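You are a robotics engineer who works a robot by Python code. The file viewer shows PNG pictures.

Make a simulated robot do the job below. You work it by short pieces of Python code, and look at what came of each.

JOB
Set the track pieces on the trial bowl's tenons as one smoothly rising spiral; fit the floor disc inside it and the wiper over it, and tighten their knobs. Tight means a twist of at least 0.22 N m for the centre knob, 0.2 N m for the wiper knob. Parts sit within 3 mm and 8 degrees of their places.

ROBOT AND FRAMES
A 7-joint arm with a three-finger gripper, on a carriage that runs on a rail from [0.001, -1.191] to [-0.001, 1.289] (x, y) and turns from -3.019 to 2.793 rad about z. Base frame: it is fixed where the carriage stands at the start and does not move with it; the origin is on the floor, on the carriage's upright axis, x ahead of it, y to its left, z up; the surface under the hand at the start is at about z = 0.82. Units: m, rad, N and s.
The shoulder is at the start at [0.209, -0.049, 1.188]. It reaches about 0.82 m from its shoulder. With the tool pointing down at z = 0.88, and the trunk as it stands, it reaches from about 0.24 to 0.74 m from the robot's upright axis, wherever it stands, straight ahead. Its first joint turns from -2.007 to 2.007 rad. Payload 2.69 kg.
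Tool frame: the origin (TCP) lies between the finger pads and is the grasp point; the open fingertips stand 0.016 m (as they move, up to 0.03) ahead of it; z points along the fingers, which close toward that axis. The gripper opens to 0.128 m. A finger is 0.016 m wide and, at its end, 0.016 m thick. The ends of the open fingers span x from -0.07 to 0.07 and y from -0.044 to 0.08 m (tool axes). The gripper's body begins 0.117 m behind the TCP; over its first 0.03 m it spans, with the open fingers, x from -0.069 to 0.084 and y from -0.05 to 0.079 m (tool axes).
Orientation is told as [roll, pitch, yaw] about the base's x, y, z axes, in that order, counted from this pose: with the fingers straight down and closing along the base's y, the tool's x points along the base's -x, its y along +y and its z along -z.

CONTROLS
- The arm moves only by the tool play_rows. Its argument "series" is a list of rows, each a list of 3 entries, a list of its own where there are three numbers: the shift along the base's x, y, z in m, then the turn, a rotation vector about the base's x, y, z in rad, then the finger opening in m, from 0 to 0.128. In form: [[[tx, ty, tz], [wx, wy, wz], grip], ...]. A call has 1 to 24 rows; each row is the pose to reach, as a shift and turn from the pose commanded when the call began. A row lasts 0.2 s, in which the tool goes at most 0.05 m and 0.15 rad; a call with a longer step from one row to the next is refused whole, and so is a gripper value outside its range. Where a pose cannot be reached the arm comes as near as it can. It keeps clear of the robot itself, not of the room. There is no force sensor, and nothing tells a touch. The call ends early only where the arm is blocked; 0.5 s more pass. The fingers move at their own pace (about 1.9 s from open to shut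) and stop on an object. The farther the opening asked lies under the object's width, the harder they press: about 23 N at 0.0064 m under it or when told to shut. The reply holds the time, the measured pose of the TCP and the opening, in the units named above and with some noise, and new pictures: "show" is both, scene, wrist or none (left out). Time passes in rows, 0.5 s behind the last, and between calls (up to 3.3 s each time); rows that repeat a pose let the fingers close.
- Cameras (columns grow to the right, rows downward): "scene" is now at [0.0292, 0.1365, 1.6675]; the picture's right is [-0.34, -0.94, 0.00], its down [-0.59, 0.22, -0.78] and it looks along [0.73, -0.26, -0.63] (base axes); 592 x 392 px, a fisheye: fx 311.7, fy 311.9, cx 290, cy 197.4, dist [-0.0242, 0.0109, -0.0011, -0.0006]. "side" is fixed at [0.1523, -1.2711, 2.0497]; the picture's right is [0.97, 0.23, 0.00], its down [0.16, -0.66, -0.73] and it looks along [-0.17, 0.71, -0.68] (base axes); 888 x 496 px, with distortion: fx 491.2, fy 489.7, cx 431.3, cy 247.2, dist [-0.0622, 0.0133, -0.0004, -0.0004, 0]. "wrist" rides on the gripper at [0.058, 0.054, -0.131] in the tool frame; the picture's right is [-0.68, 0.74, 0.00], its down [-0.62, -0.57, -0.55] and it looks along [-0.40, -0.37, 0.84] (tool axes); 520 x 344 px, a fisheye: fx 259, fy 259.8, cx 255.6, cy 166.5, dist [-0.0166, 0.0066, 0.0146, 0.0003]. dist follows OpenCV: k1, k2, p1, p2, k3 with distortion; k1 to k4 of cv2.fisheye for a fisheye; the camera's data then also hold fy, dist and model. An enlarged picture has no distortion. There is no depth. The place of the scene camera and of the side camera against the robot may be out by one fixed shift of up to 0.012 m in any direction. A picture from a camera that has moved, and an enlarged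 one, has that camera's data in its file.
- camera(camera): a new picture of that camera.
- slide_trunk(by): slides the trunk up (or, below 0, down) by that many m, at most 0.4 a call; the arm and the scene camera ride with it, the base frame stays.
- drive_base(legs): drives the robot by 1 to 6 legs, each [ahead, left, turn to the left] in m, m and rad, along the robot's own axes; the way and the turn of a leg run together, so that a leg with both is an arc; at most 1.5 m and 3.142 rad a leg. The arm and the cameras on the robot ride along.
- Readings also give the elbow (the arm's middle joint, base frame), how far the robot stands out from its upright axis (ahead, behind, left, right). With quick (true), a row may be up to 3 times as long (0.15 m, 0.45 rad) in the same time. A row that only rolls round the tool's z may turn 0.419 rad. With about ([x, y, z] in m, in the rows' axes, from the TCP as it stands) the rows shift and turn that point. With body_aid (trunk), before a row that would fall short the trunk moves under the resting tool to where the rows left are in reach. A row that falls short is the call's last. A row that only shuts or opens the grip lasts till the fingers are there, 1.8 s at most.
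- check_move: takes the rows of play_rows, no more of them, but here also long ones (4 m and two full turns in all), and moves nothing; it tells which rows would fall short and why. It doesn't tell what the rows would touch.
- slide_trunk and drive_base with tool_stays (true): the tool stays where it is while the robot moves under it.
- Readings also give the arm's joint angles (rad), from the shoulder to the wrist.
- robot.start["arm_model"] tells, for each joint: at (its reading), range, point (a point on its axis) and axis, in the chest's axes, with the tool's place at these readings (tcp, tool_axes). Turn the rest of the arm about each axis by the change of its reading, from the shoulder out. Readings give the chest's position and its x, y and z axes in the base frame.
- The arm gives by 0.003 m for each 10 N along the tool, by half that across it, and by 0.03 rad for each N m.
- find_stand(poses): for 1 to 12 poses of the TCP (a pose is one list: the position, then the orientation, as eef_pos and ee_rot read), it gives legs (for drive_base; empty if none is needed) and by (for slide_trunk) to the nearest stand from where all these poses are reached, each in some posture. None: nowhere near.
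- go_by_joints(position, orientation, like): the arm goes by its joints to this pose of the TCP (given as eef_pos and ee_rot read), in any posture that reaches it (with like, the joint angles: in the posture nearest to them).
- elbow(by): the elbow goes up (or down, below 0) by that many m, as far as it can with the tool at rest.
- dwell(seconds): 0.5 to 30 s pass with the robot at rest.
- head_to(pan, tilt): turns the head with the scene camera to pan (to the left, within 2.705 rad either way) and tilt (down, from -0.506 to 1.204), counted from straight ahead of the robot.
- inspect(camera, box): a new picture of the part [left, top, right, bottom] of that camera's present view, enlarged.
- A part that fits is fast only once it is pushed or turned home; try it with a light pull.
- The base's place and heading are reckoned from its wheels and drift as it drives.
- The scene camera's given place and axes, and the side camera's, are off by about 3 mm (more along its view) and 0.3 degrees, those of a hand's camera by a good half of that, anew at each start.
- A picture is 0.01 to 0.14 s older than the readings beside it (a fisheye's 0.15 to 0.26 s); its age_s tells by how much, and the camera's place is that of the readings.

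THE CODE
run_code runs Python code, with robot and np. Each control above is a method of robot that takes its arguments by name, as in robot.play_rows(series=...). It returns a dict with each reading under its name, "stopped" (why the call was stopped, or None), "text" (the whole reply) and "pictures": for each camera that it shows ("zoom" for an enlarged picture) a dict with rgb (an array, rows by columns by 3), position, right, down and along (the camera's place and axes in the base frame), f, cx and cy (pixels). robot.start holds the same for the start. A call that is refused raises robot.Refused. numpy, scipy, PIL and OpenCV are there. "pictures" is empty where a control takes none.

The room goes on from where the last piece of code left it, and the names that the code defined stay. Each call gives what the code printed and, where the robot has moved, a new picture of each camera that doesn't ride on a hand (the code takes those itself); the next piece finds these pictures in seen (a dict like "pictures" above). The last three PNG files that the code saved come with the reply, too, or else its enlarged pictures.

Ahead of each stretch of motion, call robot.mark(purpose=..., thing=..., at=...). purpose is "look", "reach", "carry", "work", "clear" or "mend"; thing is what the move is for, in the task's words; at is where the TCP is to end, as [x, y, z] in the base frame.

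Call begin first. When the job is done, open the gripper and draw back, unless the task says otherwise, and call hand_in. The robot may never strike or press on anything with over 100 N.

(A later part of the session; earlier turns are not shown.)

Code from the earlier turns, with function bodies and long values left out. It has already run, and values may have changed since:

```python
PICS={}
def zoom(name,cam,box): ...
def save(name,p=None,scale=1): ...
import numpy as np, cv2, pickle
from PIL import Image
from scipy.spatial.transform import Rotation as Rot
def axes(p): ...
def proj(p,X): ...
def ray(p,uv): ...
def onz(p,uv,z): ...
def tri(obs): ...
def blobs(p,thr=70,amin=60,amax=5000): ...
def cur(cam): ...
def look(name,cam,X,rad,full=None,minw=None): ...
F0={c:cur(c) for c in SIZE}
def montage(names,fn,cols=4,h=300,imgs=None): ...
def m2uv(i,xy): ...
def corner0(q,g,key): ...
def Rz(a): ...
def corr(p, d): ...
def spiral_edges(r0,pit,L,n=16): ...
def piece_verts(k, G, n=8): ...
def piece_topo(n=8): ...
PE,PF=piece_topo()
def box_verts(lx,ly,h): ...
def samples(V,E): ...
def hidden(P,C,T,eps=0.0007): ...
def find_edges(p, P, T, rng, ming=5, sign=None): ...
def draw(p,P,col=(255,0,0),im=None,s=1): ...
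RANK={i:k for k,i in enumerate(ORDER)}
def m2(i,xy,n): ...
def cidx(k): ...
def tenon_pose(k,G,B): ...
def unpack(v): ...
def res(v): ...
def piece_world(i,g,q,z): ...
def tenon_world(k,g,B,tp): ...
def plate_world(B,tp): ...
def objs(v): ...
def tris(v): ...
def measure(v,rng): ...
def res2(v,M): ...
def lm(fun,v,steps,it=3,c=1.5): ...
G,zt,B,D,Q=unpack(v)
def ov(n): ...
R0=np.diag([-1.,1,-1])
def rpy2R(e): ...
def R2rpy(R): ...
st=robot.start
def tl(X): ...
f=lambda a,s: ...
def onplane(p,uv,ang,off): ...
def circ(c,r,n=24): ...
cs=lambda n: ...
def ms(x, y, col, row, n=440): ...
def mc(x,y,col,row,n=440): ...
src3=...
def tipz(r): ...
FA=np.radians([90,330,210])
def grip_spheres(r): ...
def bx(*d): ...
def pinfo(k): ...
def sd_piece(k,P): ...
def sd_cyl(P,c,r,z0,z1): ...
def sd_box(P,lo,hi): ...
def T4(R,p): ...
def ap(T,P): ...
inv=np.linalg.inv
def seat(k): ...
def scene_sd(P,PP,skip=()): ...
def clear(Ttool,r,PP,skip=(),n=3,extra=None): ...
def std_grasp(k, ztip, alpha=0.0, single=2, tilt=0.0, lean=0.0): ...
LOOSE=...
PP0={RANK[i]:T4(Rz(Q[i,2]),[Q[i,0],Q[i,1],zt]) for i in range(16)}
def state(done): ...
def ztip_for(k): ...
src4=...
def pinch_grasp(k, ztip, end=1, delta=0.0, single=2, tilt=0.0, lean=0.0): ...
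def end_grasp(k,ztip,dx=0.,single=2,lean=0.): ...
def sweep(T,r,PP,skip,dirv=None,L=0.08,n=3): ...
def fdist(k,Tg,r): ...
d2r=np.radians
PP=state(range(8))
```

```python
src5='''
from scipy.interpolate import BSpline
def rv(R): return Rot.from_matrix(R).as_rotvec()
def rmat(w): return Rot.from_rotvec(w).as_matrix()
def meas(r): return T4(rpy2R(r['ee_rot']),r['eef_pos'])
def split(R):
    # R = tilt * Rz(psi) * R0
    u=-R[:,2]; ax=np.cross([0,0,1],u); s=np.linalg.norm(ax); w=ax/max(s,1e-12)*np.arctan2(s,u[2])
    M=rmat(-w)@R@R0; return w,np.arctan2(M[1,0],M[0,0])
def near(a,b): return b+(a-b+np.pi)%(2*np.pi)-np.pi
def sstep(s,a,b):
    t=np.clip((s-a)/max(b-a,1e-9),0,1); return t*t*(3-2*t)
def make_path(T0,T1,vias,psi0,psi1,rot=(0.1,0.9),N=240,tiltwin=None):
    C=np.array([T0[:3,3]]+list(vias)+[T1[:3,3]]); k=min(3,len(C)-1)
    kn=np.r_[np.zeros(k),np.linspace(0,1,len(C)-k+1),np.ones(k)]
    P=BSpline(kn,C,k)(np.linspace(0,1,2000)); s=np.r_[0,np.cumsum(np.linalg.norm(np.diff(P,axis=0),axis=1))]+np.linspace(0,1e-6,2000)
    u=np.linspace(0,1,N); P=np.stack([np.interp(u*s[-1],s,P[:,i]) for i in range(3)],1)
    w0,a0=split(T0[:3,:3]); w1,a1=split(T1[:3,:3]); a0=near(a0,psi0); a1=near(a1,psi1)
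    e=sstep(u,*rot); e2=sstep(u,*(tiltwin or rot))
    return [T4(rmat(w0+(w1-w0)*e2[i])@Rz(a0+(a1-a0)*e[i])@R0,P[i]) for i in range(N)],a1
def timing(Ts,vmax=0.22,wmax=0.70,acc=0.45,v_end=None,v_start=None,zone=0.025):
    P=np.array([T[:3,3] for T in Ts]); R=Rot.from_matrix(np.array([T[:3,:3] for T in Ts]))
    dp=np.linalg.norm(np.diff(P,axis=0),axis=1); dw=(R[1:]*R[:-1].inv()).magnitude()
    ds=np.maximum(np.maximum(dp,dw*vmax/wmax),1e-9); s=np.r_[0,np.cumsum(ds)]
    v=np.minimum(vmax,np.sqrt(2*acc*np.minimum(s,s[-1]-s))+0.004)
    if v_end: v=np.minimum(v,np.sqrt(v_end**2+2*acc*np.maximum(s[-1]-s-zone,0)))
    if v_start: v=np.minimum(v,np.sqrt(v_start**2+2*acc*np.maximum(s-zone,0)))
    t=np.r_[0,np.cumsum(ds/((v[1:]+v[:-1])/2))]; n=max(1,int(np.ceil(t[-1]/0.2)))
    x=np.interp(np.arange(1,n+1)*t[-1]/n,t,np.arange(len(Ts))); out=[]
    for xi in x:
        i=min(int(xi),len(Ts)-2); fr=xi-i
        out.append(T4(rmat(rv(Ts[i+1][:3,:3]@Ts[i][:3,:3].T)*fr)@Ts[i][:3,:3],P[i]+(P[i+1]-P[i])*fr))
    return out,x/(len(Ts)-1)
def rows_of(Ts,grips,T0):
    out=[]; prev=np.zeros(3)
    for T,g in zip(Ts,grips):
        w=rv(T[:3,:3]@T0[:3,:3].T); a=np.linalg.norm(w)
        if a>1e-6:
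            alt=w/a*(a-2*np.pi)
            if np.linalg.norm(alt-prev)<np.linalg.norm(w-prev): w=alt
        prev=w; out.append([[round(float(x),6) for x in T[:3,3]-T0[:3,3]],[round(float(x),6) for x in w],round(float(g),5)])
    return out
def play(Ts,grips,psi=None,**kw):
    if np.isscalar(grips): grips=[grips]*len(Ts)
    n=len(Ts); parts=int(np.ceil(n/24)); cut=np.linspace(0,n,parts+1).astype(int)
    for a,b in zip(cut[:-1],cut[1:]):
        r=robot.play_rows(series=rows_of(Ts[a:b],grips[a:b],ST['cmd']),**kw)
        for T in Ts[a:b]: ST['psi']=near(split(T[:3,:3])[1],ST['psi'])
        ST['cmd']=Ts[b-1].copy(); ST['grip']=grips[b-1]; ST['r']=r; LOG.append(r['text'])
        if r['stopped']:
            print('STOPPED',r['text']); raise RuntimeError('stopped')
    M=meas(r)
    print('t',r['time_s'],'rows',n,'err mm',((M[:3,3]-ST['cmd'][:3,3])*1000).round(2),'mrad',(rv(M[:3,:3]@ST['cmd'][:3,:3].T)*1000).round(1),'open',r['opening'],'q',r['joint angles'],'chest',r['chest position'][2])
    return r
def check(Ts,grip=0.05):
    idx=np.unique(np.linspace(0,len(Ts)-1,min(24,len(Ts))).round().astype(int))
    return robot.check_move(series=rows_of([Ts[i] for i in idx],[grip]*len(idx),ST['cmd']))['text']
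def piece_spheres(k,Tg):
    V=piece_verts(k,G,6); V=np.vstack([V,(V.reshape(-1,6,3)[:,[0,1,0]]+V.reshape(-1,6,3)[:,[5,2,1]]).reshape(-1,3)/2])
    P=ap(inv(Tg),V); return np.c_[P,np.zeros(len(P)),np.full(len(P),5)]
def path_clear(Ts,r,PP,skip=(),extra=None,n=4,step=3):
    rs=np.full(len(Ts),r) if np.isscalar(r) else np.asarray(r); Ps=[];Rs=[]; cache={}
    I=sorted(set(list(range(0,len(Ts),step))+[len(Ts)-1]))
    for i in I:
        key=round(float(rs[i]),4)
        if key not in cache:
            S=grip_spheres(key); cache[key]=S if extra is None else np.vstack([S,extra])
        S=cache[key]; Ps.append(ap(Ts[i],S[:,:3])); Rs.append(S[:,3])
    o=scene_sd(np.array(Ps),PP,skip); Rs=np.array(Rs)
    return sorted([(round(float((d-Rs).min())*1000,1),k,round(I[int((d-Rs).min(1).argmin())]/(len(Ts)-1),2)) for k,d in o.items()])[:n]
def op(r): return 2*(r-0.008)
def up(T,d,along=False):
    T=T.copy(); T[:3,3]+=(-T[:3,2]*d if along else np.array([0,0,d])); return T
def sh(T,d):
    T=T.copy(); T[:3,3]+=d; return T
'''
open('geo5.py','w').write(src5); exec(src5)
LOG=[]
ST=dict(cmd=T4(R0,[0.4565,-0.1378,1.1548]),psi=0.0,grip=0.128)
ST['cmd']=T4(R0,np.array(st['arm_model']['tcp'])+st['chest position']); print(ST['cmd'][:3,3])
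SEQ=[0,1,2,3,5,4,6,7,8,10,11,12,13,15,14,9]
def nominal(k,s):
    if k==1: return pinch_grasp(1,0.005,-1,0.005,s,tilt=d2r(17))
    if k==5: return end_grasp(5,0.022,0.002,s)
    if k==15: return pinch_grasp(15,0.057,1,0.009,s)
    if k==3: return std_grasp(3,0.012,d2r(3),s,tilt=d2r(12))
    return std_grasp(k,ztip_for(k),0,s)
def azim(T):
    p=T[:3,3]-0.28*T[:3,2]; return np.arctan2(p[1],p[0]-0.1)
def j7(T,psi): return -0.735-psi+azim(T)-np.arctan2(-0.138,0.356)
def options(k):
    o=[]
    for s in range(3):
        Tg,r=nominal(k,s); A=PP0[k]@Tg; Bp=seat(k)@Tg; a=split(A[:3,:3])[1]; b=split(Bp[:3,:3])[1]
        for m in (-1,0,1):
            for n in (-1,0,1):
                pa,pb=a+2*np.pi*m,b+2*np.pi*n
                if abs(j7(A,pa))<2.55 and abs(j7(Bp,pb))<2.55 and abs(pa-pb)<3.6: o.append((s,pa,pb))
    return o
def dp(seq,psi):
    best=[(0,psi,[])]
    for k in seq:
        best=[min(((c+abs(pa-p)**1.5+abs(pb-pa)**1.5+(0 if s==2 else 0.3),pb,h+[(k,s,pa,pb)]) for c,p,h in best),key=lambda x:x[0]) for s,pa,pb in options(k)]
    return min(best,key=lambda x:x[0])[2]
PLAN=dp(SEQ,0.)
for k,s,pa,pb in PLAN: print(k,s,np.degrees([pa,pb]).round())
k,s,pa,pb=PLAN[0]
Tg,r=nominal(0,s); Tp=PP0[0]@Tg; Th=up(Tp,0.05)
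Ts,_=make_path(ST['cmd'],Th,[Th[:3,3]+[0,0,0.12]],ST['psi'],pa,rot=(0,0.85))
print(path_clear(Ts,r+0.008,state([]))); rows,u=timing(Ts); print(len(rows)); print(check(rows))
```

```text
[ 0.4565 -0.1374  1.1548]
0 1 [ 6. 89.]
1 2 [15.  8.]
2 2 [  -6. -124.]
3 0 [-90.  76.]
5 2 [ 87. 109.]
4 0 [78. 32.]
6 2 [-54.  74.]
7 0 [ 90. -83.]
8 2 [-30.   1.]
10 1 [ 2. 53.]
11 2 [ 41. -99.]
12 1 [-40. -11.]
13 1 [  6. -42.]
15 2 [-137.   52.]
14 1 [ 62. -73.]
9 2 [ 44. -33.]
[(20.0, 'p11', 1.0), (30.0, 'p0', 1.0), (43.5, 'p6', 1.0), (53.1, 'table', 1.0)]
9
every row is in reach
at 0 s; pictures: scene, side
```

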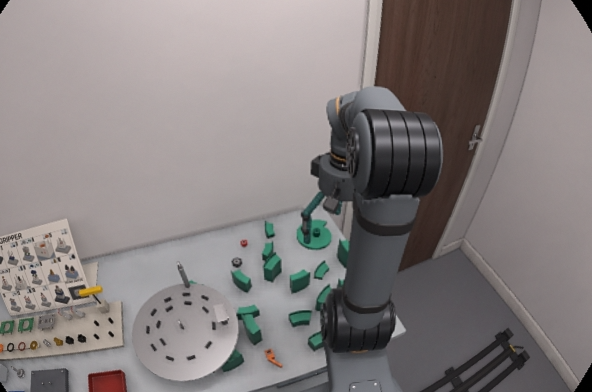

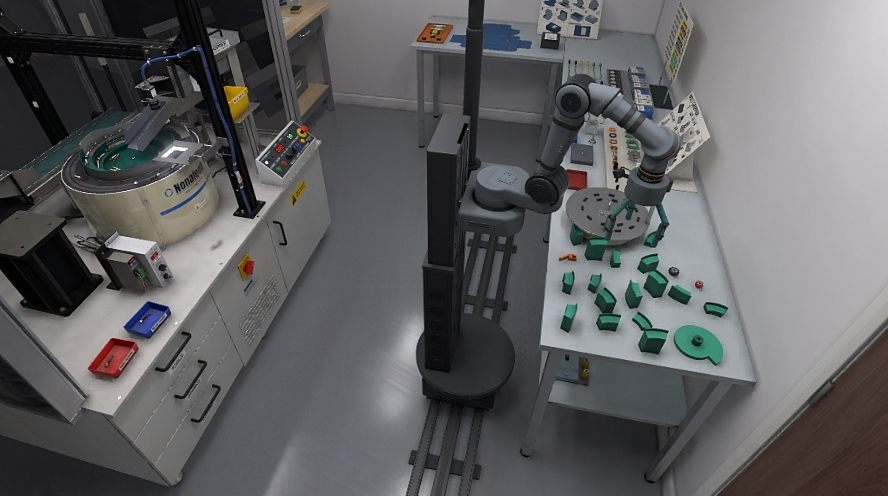

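```python
Th=up(Tp,0.035)
Ts,_=make_path(ST['cmd'],Th,[ST['cmd'][:3,3]+[0.06,-0.02,-0.08],Th[:3,3]+[0,0,0.10]],ST['psi'],pa,rot=(0,0.85))
print(path_clear(Ts,r+0.008,state([])))
rows,u=timing(Ts)
robot.mark(purpose='reach',thing='track piece 1 (lowest)',at=Tp[:3,3].tolist())
rr=play(rows,op(r+0.008)); print(rr['text'])
Fw=cur('wrist'); PICS['h0']=Fw
look('h0_w','wrist',PP0[0][:3,3]+[0,0,0.01],0.05,Fw); look('h0_s','side',Th[:3,3],0.06,F0['side'])
def finger_rings(r):
    tz=tipz(r); return np.vstack([circ([r*np.cos(a),r*np.sin(a),z],rad) for a in FA for z,rad in ((tz-0.003,0.008),(tz-0.03,0.008))])
Tm=meas(rr); rc=rr['opening']/2+0.008
Image.fromarray(draw(cs('h0_s'),ap(Tm,finger_rings(rc)),s=1.5)).save('a.png')
im=draw(corr(Fw,D['wrist']),ap(Tm,finger_rings(rc)),s=2.5)
for k in range(16): im=draw(corr(Fw,D['wrist']),ap(PP0[k],piece_verts(k,G,4)),(255,255,0),im,2.5)
Image.fromarray(im).save('b.png')
```

```text
[(16.0, 'p0', 1.0), (19.7, 'p11', 0.95), (38.1, 'table', 1.0), (42.9, 'p6', 0.98)]
t 2.5 rows 10 err mm [-1.42 -0.82 -1.81] mrad [ 2.1 -0.8  0.5] open 0.0568 q [0.288, 0.051, 0.913, 1.728, -0.145, 0.581, -0.588] chest 1.2085
time_s: 2.5
eef_pos: [0.5797, -0.1749, 0.8871]
ee_rot: [0.002, -0.001, 0.1]
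opening: 0.0568
joint angles: [0.288, 0.051, 0.913, 1.728, -0.145, 0.581, -0.588]
elbow: [0.4467, -0.126, 1.3523]
joints allow a turn about the tool's z of: [3.84, -2.443]
trunk travel left (down, up): [-0.825, 0.165]
robot x, y, heading: [0.003, -0.0019, -0.001]
stands out: [0.647, 0.219, 1.499, 1.401]
chest position: [0.0005, 0.0003, 1.2085]
chest axes: [[1.0, 0.0, -0.0001], [0.0, 1.0, 0.0001], [0.0001, -0.0001, 1.0]]
head pan, tilt: [-0.347, 0.684]
at 3 s; pictures: scene, side, a.png, b.png
```

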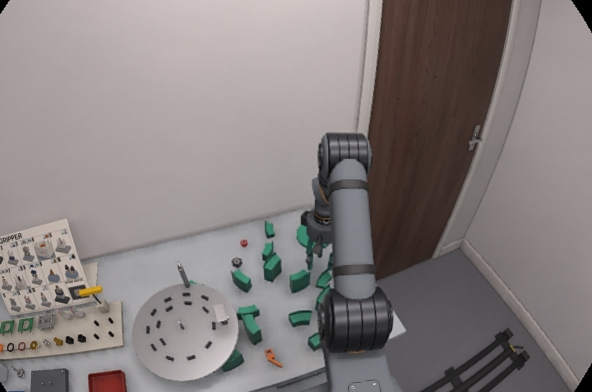

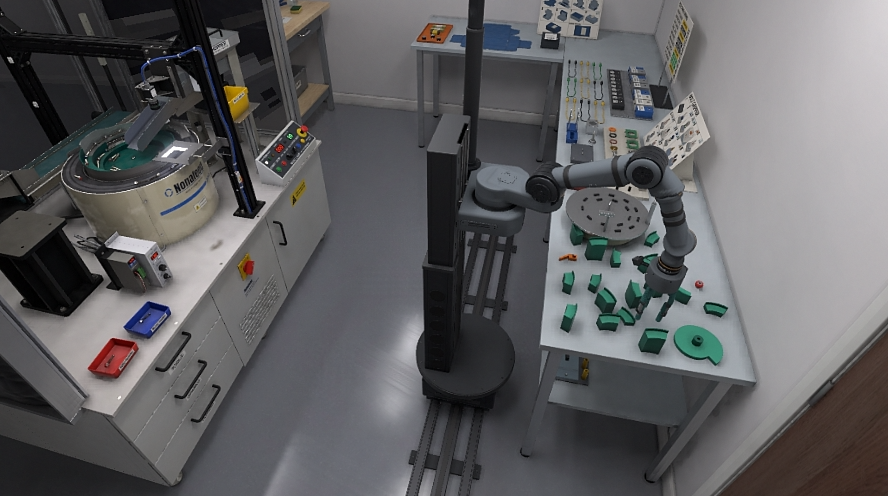

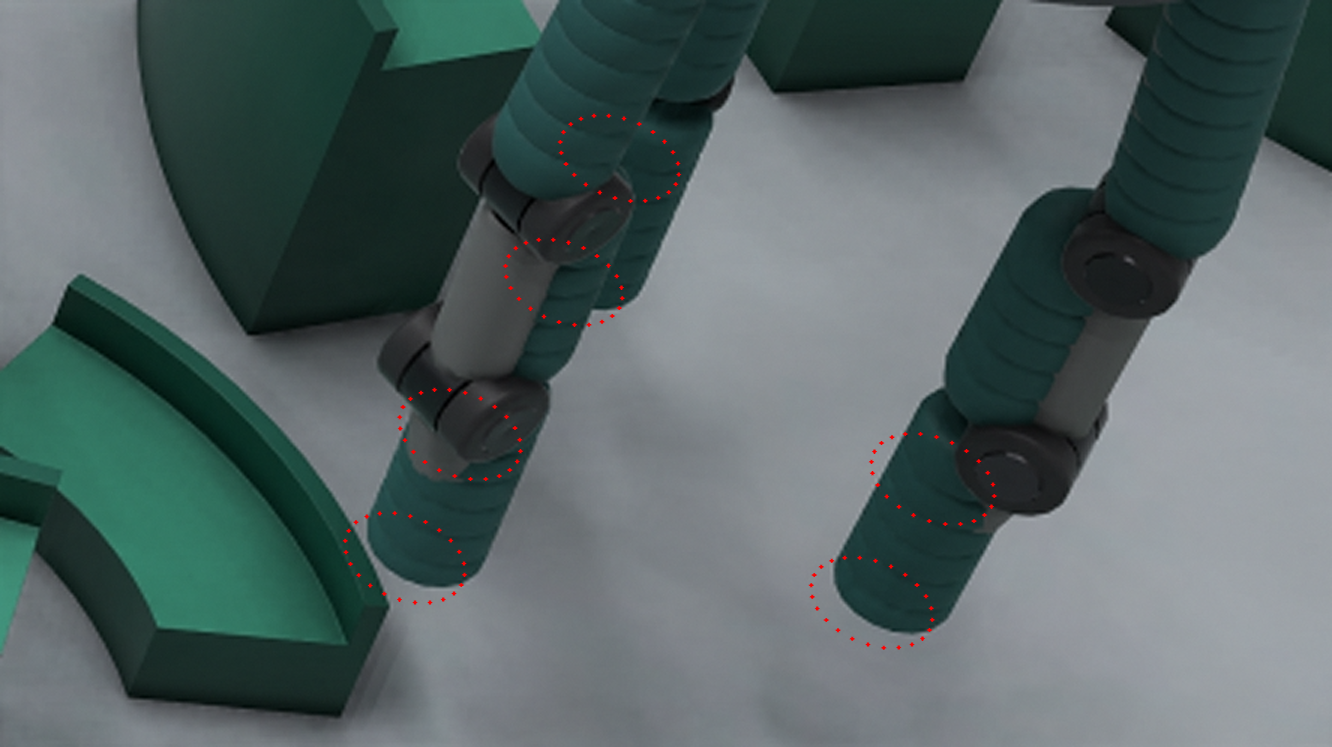

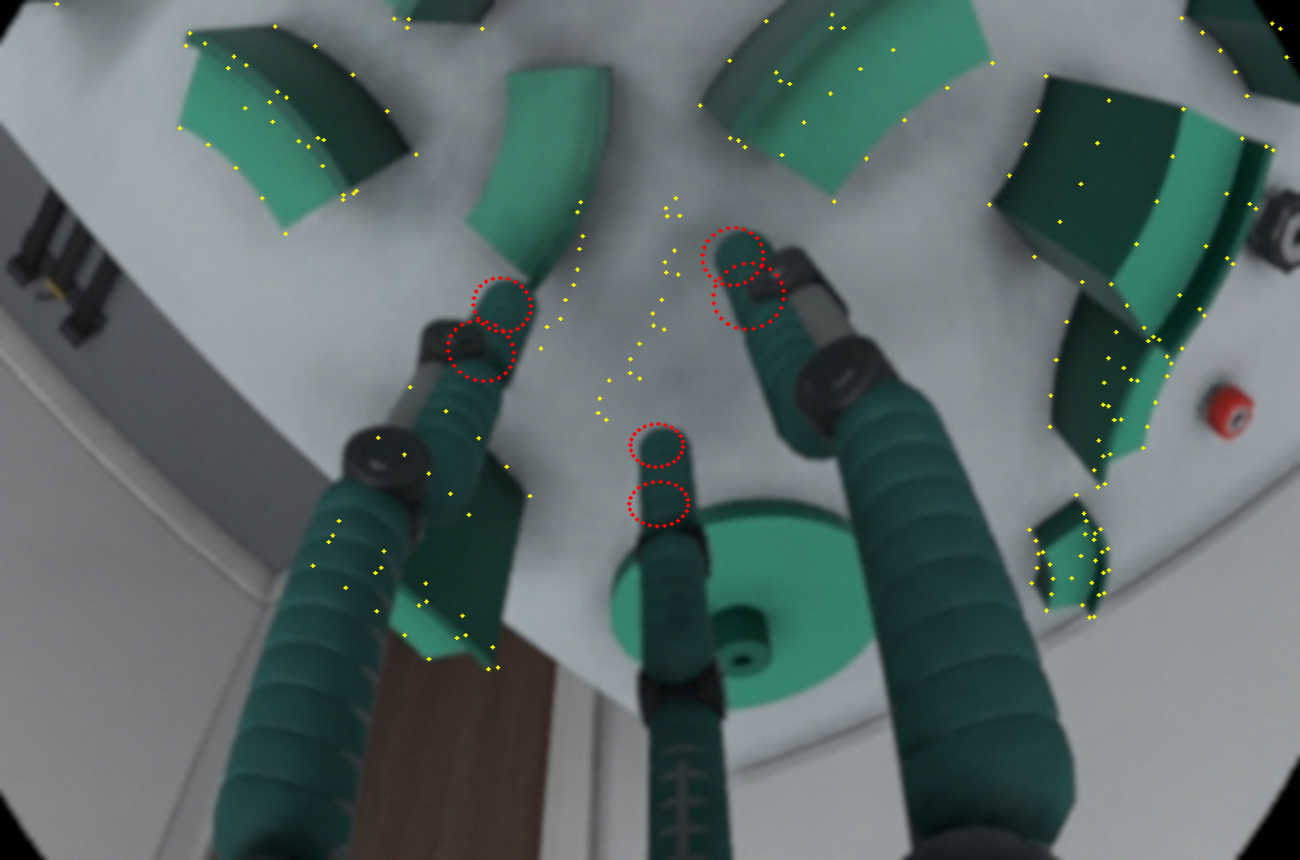

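```python
rr=robot.camera(camera='side'); print(rr['text'], rr.keys())
p=zoom('sd_all2','side',[540,170,760,390]); p['cam']='side'
im=None
for k in range(16): im=draw(cs('sd_all2'),ap(PP0[k],piece_verts(k,G,2)),(255,255,0),im,1.5)
Image.fromarray(im).save('a.png')
look('n0_s','side',[0.55,-0.17,0.83],0.06,F0['side']); save('n0_s')
Fw=cur('wrist'); look('n0_w','wrist',[0.54,-0.17,0.83],0.05,Fw); save('n0_w',scale=1.5)
print({a:b for a,b in Fw.items() if a!='rgb'}); print({a:b for a,b in PICS['h0'].items() if a!='rgb'})
```

```text
taken dict_keys(['stopped', 'text', 'taken', 'pictures'])
{'position': array([ 0.5171, -0.1255,  1.0193]), 'right': array([0.6005, 0.7996, 0.0027]), 'down': array([ 0.6671, -0.5029,  0.5496]), 'along': array([ 0.4409, -0.3282, -0.8354]), 'f': 259.0, 'cx': 255.6, 'cy': 166.5, 'fy': 259.8, 'dist': array([-0.0166,  0.0066,  0.0146,  0.0003]), 'model': 'fisheye', 'age_s': 0.192}
{'position': array([ 0.5171, -0.1255,  1.0193]), 'right': array([0.6005, 0.7996, 0.0027]), 'down': array([ 0.6671, -0.5029,  0.5496]), 'along': array([ 0.4409, -0.3282, -0.8354]), 'f': 259.0, 'cx': 255.6, 'cy': 166.5, 'fy': 259.8, 'dist': array([-0.0166,  0.0066,  0.0146,  0.0003]), 'model': 'fisheye', 'age_s': 0.192}
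at 3 s; pictures: a.png, n0_s.png, n0_w.png
```

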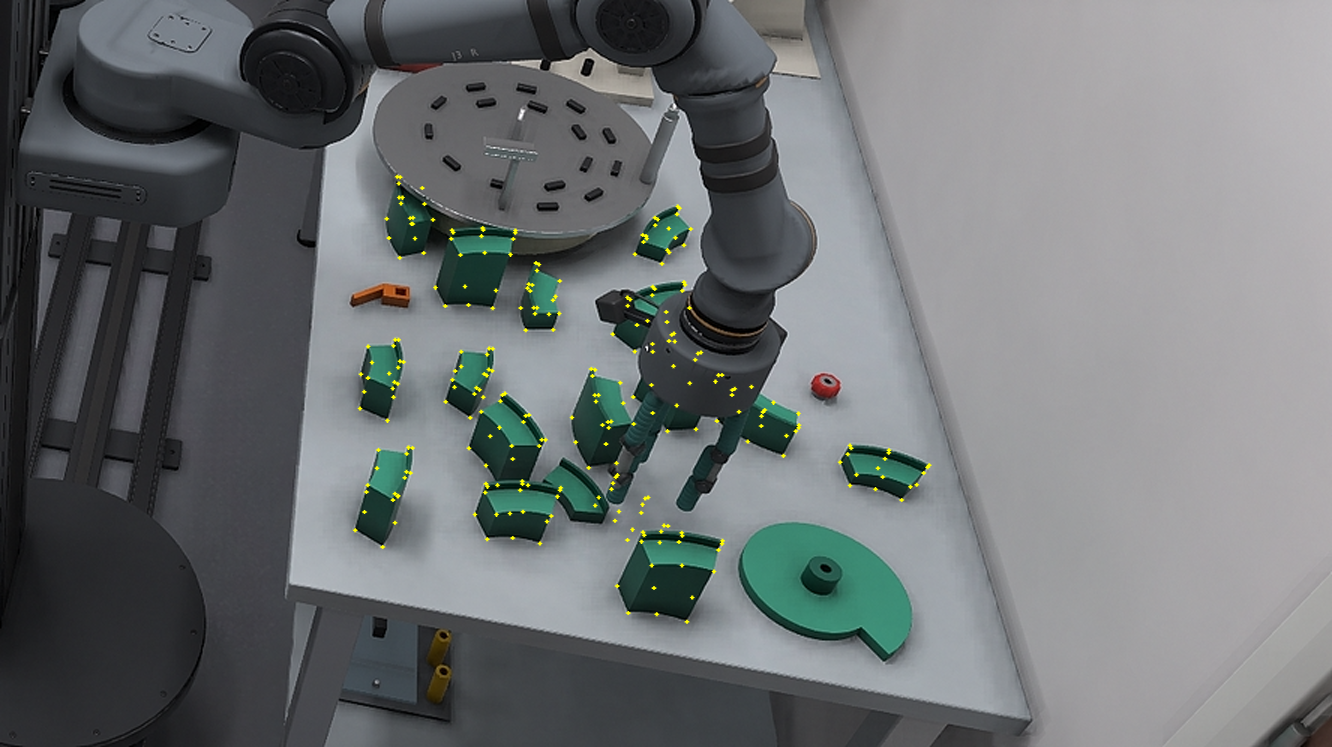

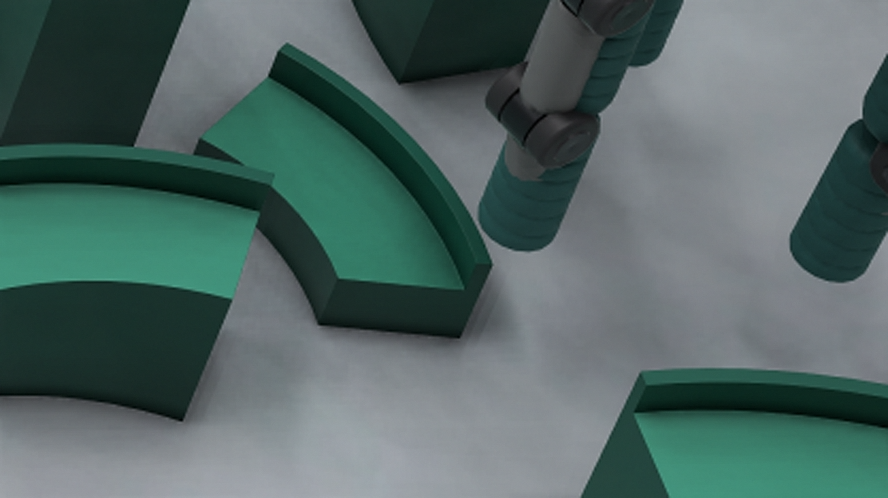

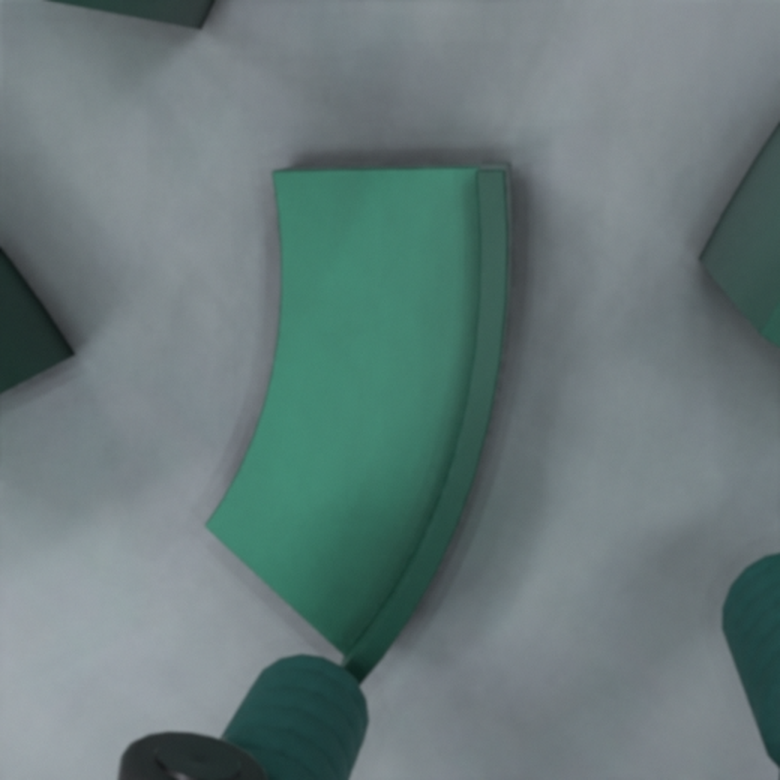

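```python
src6='''
def hid_sph(P,C,S,infl=0.0012):
    d=C-P; Dn=np.linalg.norm(d,axis=1,keepdims=True); d=d/Dn
    w=S[None,:,:3]-P[:,None]; t=(w*d[:,None]).sum(-1); q=(w*w).sum(-1)-t*t
    return ((q<(S[None,:,3]+infl)**2)&(t>-0.002)&(t<Dn-0.02)).any(1)
def dT(x,c): # small move about the point c
    R=rmat(x[3:]); return T4(R,c-R@c+x[:3])
def fit_rigid(P,Tg,views,occT=None,occS=None,rngs=(0.003,0.002,0.001,0.0007),sig=(.005,.005,.005,.03,.03,.03),ownT=None,c=None,ming=5,prior0=None):
    # P,Tg: edge samples in the world; gives the move that lays them on the pictures' edges
    c=P.mean(0) if c is None else c; x=np.zeros(6); sig=np.array(sig,float)
    for rng in rngs:
        T=dT(x,c); Pw=ap(T,P); Tw=Tg@T[:3,:3].T; M=[]; nv=0
        for p in views:
            uv=proj(p,Pw); H,W=p['rgb'].shape[:2]
            I=np.nonzero((uv[:,0]>4)&(uv[:,0]<W-5)&(uv[:,1]>4)&(uv[:,1]<H-5)&((Pw-p['position'])@axes(p)[2]>0.02))[0]
            if not len(I): continue
            if ownT is not None: I=I[~hidden(Pw[I],p['position'],ap(T,ownT))]
            if occT is not None and len(occT) and len(I): I=I[~hidden(Pw[I],p['position'],occT)]
            if occS is not None and len(I): I=I[~hid_sph(Pw[I],p['position'],occS)]
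            if not len(I): continue
            m,n,ppm,ok=find_edges(p,Pw[I],Tw[I],rng,ming); nv+=len(I)
            M.append((p,I[ok],m[ok],n[ok],ppm[ok]))
        def fun(x):
            Pw=ap(dT(x,c),P)
            return np.concatenate([((proj(p,Pw[I])-m)*n).sum(1)/ppm for p,I,m,n,ppm in M])
        r=fun(x); J=np.stack([(fun(x+np.eye(6)[j]*1e-6)-r)/1e-6 for j in range(6)],1); d=np.zeros(6)
        for it in range(12):
            cc=max(rng/4*(0.8**it),0.00018); w=1/(1+((r+J@d)/cc)**2)/0.0004**2
            Hh=(J*w[:,None]).T@J+np.diag(1/sig**2); d=-np.linalg.solve(Hh,(J*w[:,None]).T@r+x/sig**2)
        x=x+d
    r=fun(x); info=dict(n=nv,good=int((abs(r)<0.0003).sum()),med=round(float(np.median(abs(r)))*1000,3),sd=(np.sqrt(np.diag(np.linalg.inv(Hh)))*1000).round(2),x=(x*1000).round(2),M=M,P=ap(dT(x,c),P),H=Hh,c=c)
    return dT(x,c),info
def brief(i): return 'vis %d good %d med %.2f x %s sd %s'%(i['n'],i['good'],i['med'],i['x'].tolist(),i['sd'].tolist())
def overlay(p,infos,s=1.5):
    im=cv2.resize(p['rgb'],None,fx=s,fy=s,interpolation=cv2.INTER_CUBIC)
    for inf,col in zip(infos,[(255,0,0),(255,255,0),(0,200,255)]):
        for q,I,*_ in inf['M']:
            if q['rgb'] is p['rgb']: im=draw(q,inf['P'][I],col,im,s)
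    return im
def pmodel(k,T):
    V=ap(T,piece_verts(k,G)); P,Tg=samples(V,PE); return P,Tg,V[PF]
PE4,PF4=piece_topo(3)
def ptris(PP,skip=(),near_to=None,d=0.25):
    L=[ap(T,piece_verts(k,G,3))[PF4] for k,T in PP.items() if k not in skip and (near_to is None or np.linalg.norm(T[:3,3]-near_to)<d)]
    return np.vstack(L) if L else np.zeros((0,3,3))
def finger_sil(C,r,rho=0.0078,fil=0.003,tz=None):
    # outline of the three end links as seen from C (tool frame)
    tz=tipz(r) if tz is None else tz; P=[];T=[];z=np.array([0,0,1.])
    for a in FA:
        o=np.array([r*np.cos(a),r*np.sin(a),0]); d=C-o; dh=np.hypot(d[0],d[1]); az=np.arctan2(d[1],d[0]); al=np.arccos(min(rho/dh,1))
        for s in (-1,1):
            for h in np.linspace(0.006,0.03,9): P.append(o+[rho*np.cos(az+s*al),rho*np.sin(az+s*al),tz-h]); T.append(z)
        for ph in az+np.linspace(-al,al,11)[1:-1]:
            e=np.array([np.cos(ph),np.sin(ph),0]); q=o+e*(rho-fil)+z*(tz-fil); v=C-q; el=np.arctan2(v@e,-v[2]); n=e*np.cos(el)+z*np.sin(el)
            P.append(q+fil*n); t=np.cross(n,v); T.append(t/np.linalg.norm(t))
    return np.array(P),np.array(T)
def gsph(Tm,r):
    S=grip_spheres(r); S=S[S[:,4]<4]; return np.c_[ap(Tm,S[:,:3]),S[:,3]]
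'''
open('geo6.py','w').write(src6); exec(src6)
PP=dict(PP0)
ps=cs('n0_s')
a=onz(ps,[319,324],zt); b=onz(ps,[461,337],zt)
V=piece_verts(0,G); va,vb=V[48],V[49]
yaw=np.arctan2(*(b-a)[1::-1])-np.arctan2(*(vb-va)[1::-1]); T=T4(Rz(yaw),a-Rz(yaw)@va)
P,Tg_,TT=pmodel(0,T); Tm=meas(ST['r']); rc=ST['r']['opening']/2+0.008
dd,inf=fit_rigid(P,Tg_,[ps],ptris(PP,(0,),T[:3,3]),None,ownT=TT,sig=(.01,.01,1e-5,1e-5,1e-5,.1)); PP[0]=dd@T
print(brief(inf),PP[0][:3,3],np.degrees(np.arctan2(PP[0][1,0],PP[0][0,0])))
# wrist camera in the model world
zoom('h0_a','wrist',[150,0,400,200]); zoom('h0_b','wrist',[30,0,230,160]); zoom('h0_c','wrist',[330,0,510,240]); zoom('h0_f','wrist',[150,80,350,230])
for n in 'abcf': PICS['h0_'+n]['cam']='wrist'
ks=[0,6,11,13,14,5,1]
mods=[pmodel(k,PP[k]) for k in ks]
vw=[cs('h0_a'),cs('h0_b'),cs('h0_c')]
dW,infW=fit_rigid(np.vstack([m[0] for m in mods]),np.vstack([m[1] for m in mods]),vw,None,gsph(Tm,rc),ownT=np.vstack([m[2] for m in mods]),c=Tm[:3,3],rngs=(.004,.003,.002,.001,.0007))
print('world as wrist sees it',brief(infW))
infs=[]
for n in ('h0_f','h0_s'):
    p=cs(n); Pf,Tf=finger_sil(ap(inv(Tm),p['position']),rc)
    dF,infF=fit_rigid(ap(Tm,Pf),Tf@Tm[:3,:3].T,[p],c=Tm[:3,3],sig=(.005,.005,.005,.003,.003,.01),rngs=(.004,.003,.002,.001,.0007))
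    print(n,brief(infF)); Image.fromarray(overlay(p,[infF],1.8)).save(n+'.png')
Image.fromarray(overlay(vw[0],[infW],1.8)).save('a.png')
```

```text
vis 65 good 64 med 0.05 x [-0.22, -0.33, -0.0, 0.0, -0.0, -3.75] sd [0.08, 0.1, 0.01, 0.01, 0.01, 4.14] [ 0.5265 -0.1669  0.821 ] 29.99640141381317
world as wrist sees it vis 542 good 286 med 0.20 x [-0.93, 0.16, 0.73, -0.53, -2.64, -0.89] sd [0.05, 0.07, 0.09, 0.94, 0.62, 0.32]
h0_f vis 81 good 67 med 0.07 x [1.28, 2.68, 3.73, -0.16, -0.42, -3.5] sd [0.16, 0.13, 0.41, 2.84, 2.83, 2.3]
h0_s vis 81 good 57 med 0.09 x [1.15, -1.47, 6.26, 0.0, -0.74, -4.12] sd [0.86, 2.17, 2.38, 2.77, 2.63, 2.58]
at 3 s; pictures: h0_f.png, h0_s.png, a.png
```

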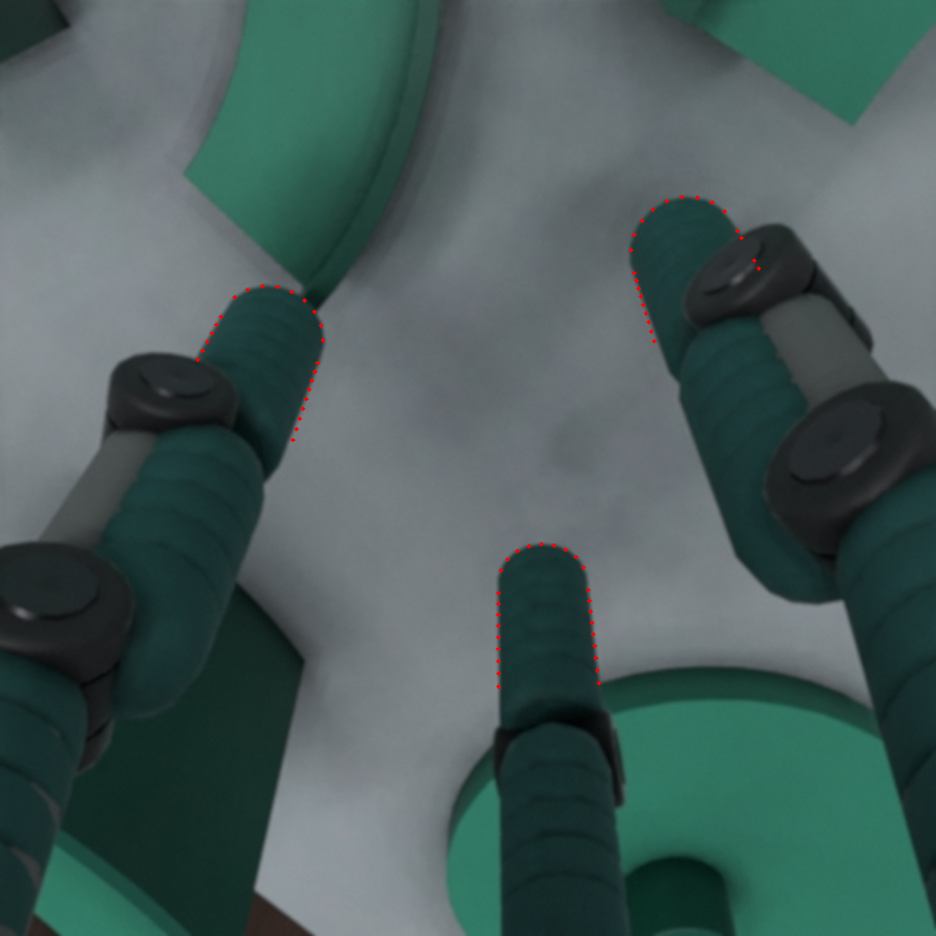

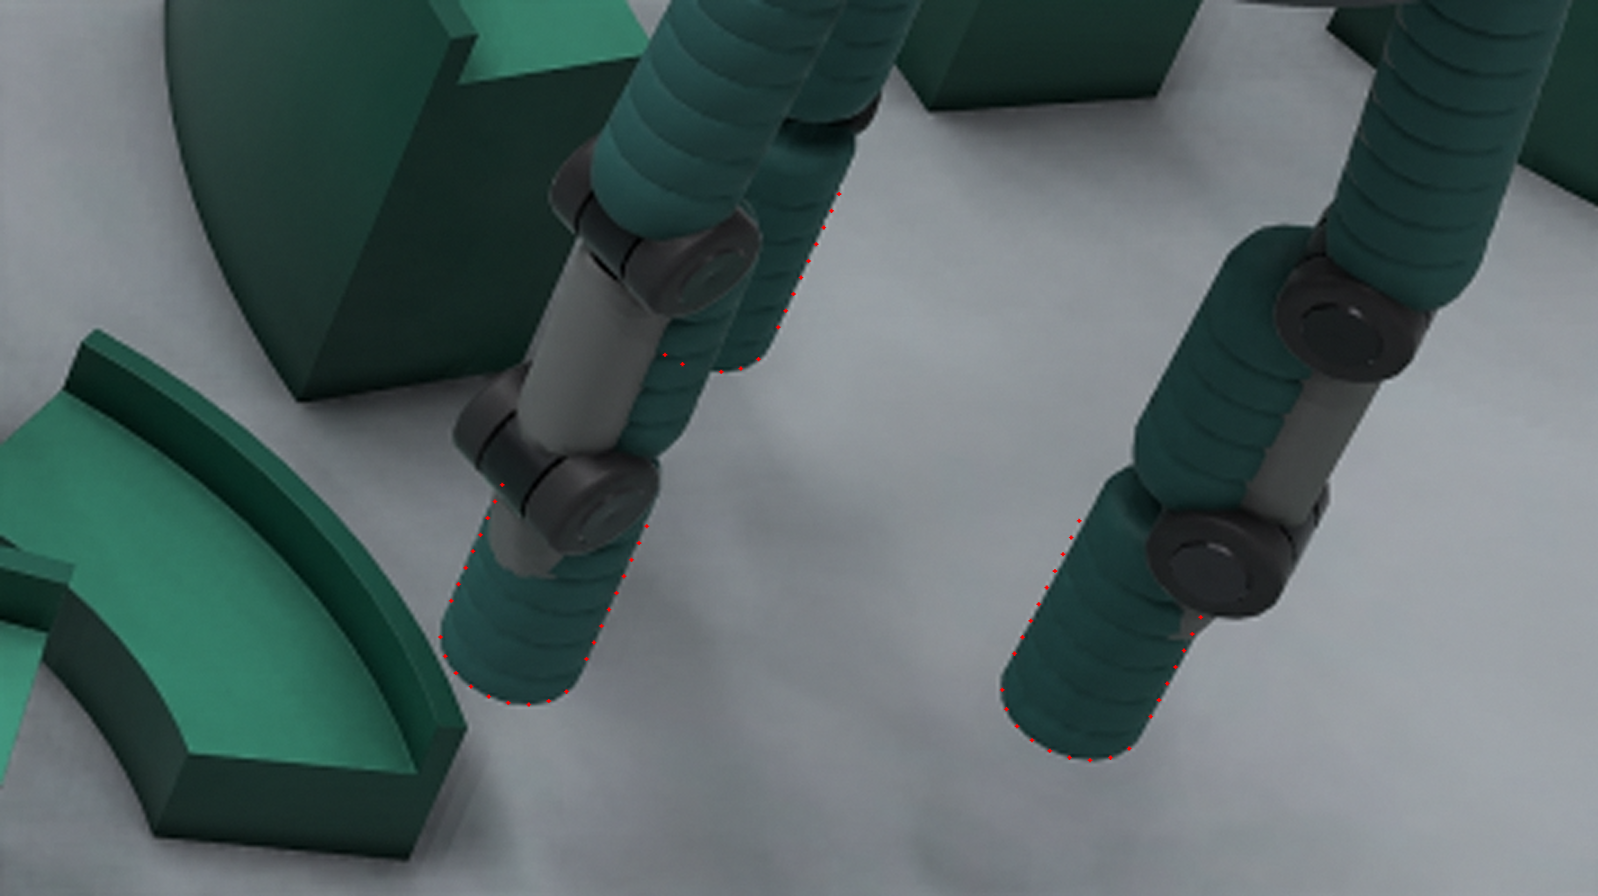

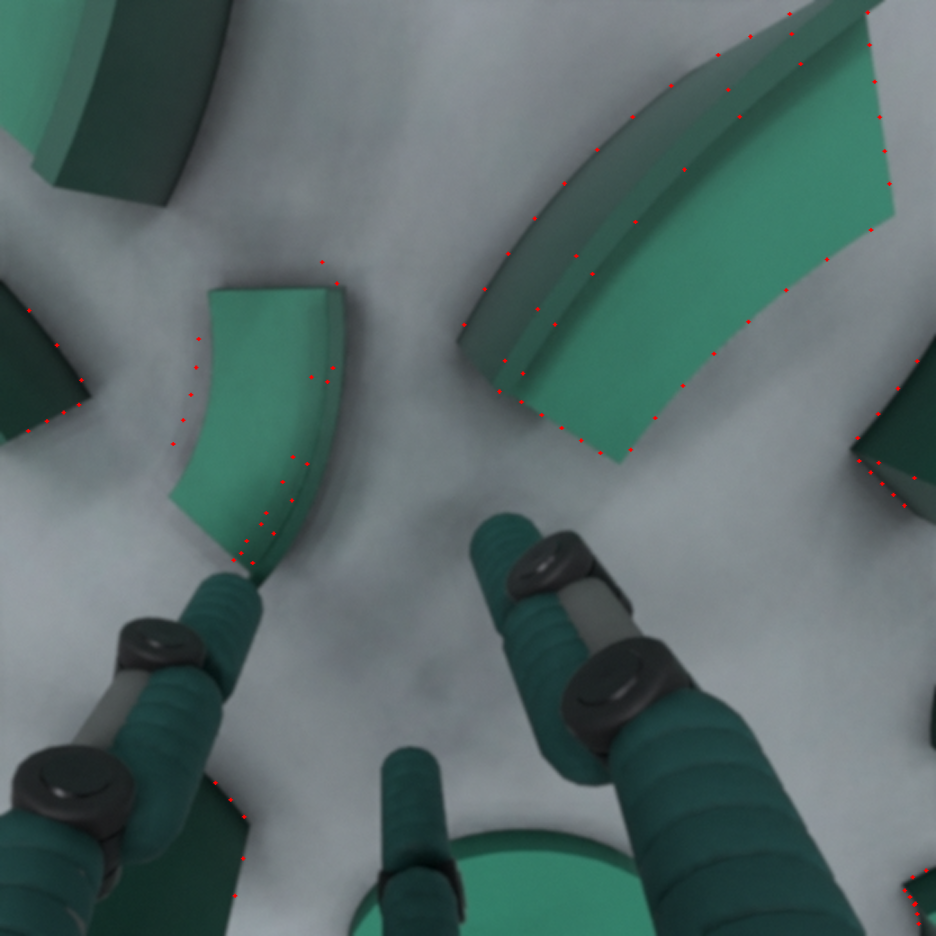

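```python
pw_=cs('n0_w')
a=onz(pw_,f((274,170),1.5),zt+0.0119); b=onz(pw_,f((207,523),1.5),zt+0.0161); print('wrist says',a,b,np.linalg.norm(a-b),'side says',ap(PP[0],V[[5,53]]),np.linalg.norm(V[5]-V[53]))
rr=robot.dwell(seconds=1.0); ST['r']=rr; print(rr['text'])
Fw=cur('wrist'); look('n1_w','wrist',[0.53,-0.17,0.83],0.06,Fw); look('n1_s','side',[0.53,-0.17,0.83],0.06,F0['side'])
P,Tg_,TT=pmodel(0,PP[0])
Image.fromarray(draw(cs('n1_w'),P,s=1.5)).save('a.png'); Image.fromarray(draw(cs('n1_s'),P,s=1)).save('b.png')
```

```text
wrist says [ 0.5018 -0.1596  0.8329] [ 0.5277 -0.1965  0.8371] 0.045250156381866205 side says [[ 0.497  -0.1589  0.8329]
 [ 0.5228 -0.1961  0.837 ]] 0.04543696066308153
time_s: 3.5
eef_pos: [0.5796, -0.1749, 0.8875]
ee_rot: [0.0, -0.003, 0.1]
opening: 0.0568
joint angles: [0.288, 0.051, 0.911, 1.73, -0.145, 0.578, -0.588]
elbow: [0.4467, -0.126, 1.3523]
trunk travel left (down, up): [-0.825, 0.165]
robot x, y, heading: [0.003, -0.0019, -0.001]
stands out: [0.647, 0.218, 1.499, 1.401]
chest position: [0.0004, 0.0004, 1.2085]
chest axes: [[1.0, 0.0, 0.0], [0.0, 1.0, 0.0], [0.0, 0.0, 1.0]]
head pan, tilt: [-0.347, 0.684]
at 4 s; pictures: scene, side, a.png, b.png
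```

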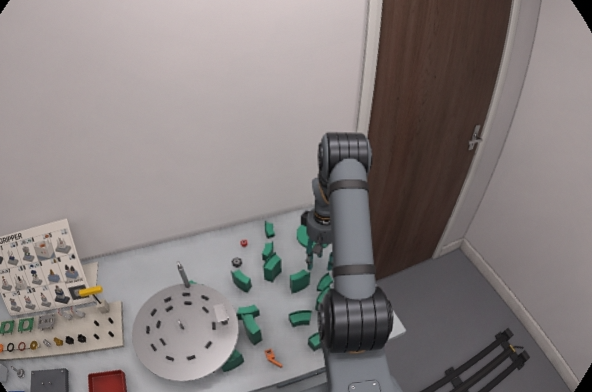

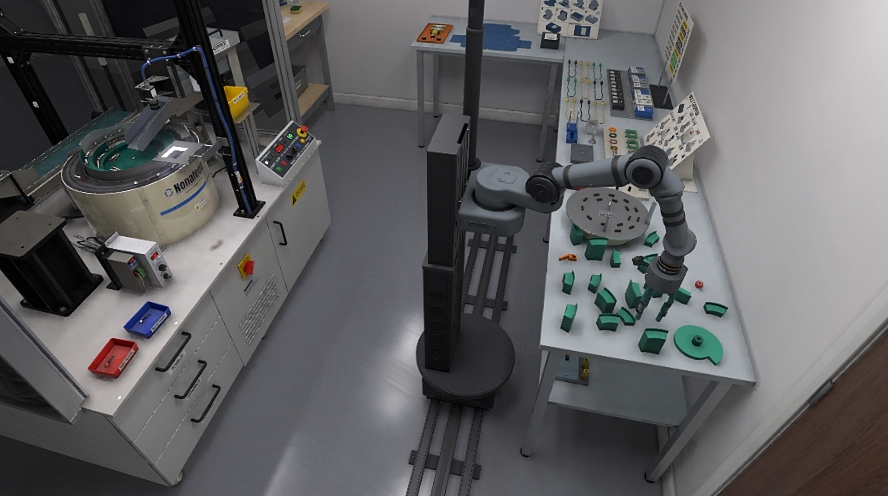

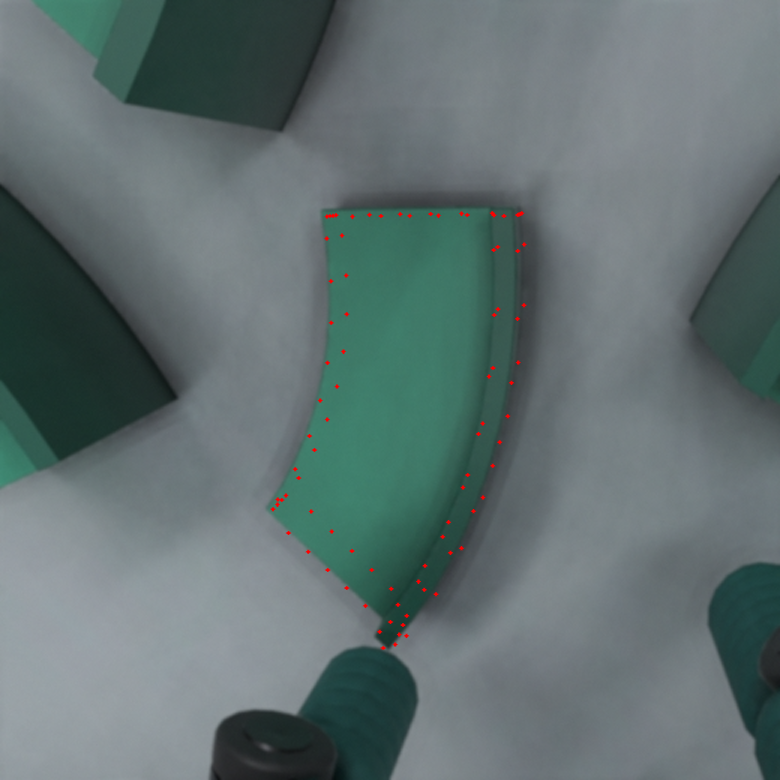

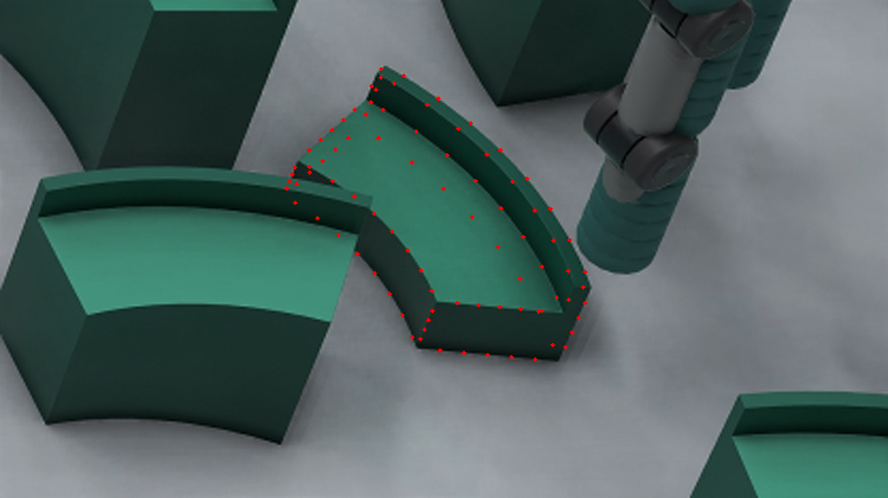

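```python
zoom('h1_a','wrist',[150,0,400,200]); zoom('h1_b','wrist',[30,0,230,160]); zoom('h1_c','wrist',[330,0,510,240]); zoom('h1_f','wrist',[180,80,330,220])
for n in 'abcf': PICS['h1_'+n]['cam']='wrist'
PICS['w_b']['cam']='wrist'; PICS['w0']['cam']='wrist'
Tm1=meas(ST['r']); rc1=ST['r']['opening']/2+0.008; Tm0=meas(robot.start); rc0=0.1283/2+0.008
look('h1_s','side',Tm1[:3,3]+[0,0,-0.01],0.05,F0['side'])
def tcam(T,p):
    q=dict(p); q['position']=ap(T,p['position'])
    for a in ('right','down','along'): q[a]=T[:3,:3]@p[a]
    return q
def finger_sil2(C,r,fp):
    # fp: dr, dtz, tilt, rho, fillet
    P,T=finger_sil(C,r+fp[0],fp[3],fp[4],tipz(r)+fp[1]); n=len(P)//3
    for i,a in enumerate(FA):
        P[i*n:(i+1)*n]+=np.outer(tipz(r)+fp[1]-P[i*n:(i+1)*n,2],[np.cos(a),np.sin(a),0])*fp[2]
    return P,T
STOPS=[dict(Tm=Tm0,r=rc0,PP=dict(PP0),wp=[(f'p{i}_wrist',[RANK[i]]) for i in (2,3,4,7,9,10,11,12,13,14,15)]+[('w_a',[7])],wf=['w_a','w_b','w0','p5_wrist'],sf=['g_side','g_scene']),
       dict(Tm=Tm1,r=rc1,PP=dict(PP),wp=[('h1_a',[0,11,13,6]),('h1_b',[6,0,14]),('h1_c',[13,5,1])],wf=['h1_f'],sf=['h1_s'])]
CC=np.array([0.5,0.05,0.87])
def cal_items(x):
    Dw=x[:6]; E=dT(x[6:12],CC); out=[]
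    for j,s in enumerate(STOPS):
        o=12+12*j; N=E@dT(x[o:o+6],s['Tm'][:3,3]); fp=x[o+6:o+11]; Tt=N@s['Tm']
        for n,ks in s['wp']:
            p=tcam(N,corr(PICS[n],Dw))
            if (n,j) not in PCACHE:
                ms_=[pmodel(k,s['PP'][k]) for k in ks]; P=np.vstack([m[0] for m in ms_]); T=np.vstack([m[1] for m in ms_])
                vis=~hidden(P,p['position'],np.vstack([m[2] for m in ms_]))&~hid_sph(P,p['position'],gsph(Tt,s['r'])); PCACHE[(n,j)]=(P[vis],T[vis])
            out.append((p,)+PCACHE[(n,j)])
        for n in s['wf']+s['sf']:
            p=tcam(N,corr(PICS[n],Dw)) if n in s['wf'] else cs(n)
            P,T=finger_sil2(ap(inv(Tt),p['position']),s['r'],fp); out.append((p,ap(Tt,P),T@Tt[:3,:3].T))
    return out
PCACHE={}
x0=np.r_[np.zeros(12),np.tile(np.r_[np.zeros(6),0,-0.002,0,0.0078,0.003,0],2)]
sg=np.r_[[.0017]*3,[.003]*3,[.01]*3,[.01]*3,np.tile(np.r_[[.0003]*3,[.001]*3,.001,.004,.03,.0005,.001,1],2)]
x=x0.copy(); x[:6]=D['wrist']; x[6:9]=[0.001,0.001,0.001]
for rng in (.004,.003,.002,.0012,.0008,.0008):
    Ms=[find_edges(p,P,T,rng) for p,P,T in cal_items(x)]
    fun=lambda x:np.concatenate([(((proj(p,P)-m)*n).sum(1)/ppm)[ok]/0.0002 for (p,P,T),(m,n,ppm,ok) in zip(cal_items(x),Ms)])
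    r=fun(x); J=np.stack([(fun(x+np.eye(len(x))[j]*1e-6)-r)/1e-6 for j in range(len(x))],1); d=np.zeros(len(x))
    for it in range(12):
        w=0.3/(1+((r+J@d)/max(rng/4/0.0002*0.8**it,1))**2); Hh=(J*w[:,None]).T@J+np.diag(1/sg**2); d=-np.linalg.solve(Hh,(J*w[:,None]).T@r+(x-x0)/sg**2)
    x=x+d
print(len(r),np.median(abs(fun(x)))*0.2); sd=np.sqrt(np.diag(np.linalg.inv(Hh)))
for nme,a,b in (('Dw',0,6),('E',6,12),('n0',12,18),('fp0',18,23),('n1',24,30),('fp1',30,35)): print(nme,(x[a:b]*1000).round(2),(sd[a:b]*1000).round(2))
XCAL=x.copy()
it=cal_items(x); Image.fromarray(draw(it[-2][0],it[-2][1],s=1.8)).save('a.png'); Image.fromarray(draw(it[-1][0],it[-1][1],s=1.5)).save('b.png')
```

```text
1520 0.07849044119345312
Dw [-2.69  0.33  0.12  0.73  3.25 -8.4 ] [0.18 0.81 1.21 1.02 1.02 0.66]
E [ 3.13  2.32  0.27  0.7  -2.37 -3.51] [0.32 0.27 1.47 1.09 1.03 0.85]
n0 [-0.15  0.    0.22  0.11  0.25 -0.34] [0.26 0.26 0.23 0.76 0.71 0.71]
fp0 [-0.06 -1.42 24.77  7.87  2.67] [0.07 1.49 4.13 0.03 0.64]
n1 [ 0.15  0.   -0.22 -0.19 -0.14  0.24] [0.26 0.26 0.23 0.81 0.74 0.72]
fp1 [ 0.02 -2.36 19.61  7.89  3.03] [0.08 1.53 5.95 0.05 0.83]
at 4 s; pictures: a.png, b.png
```

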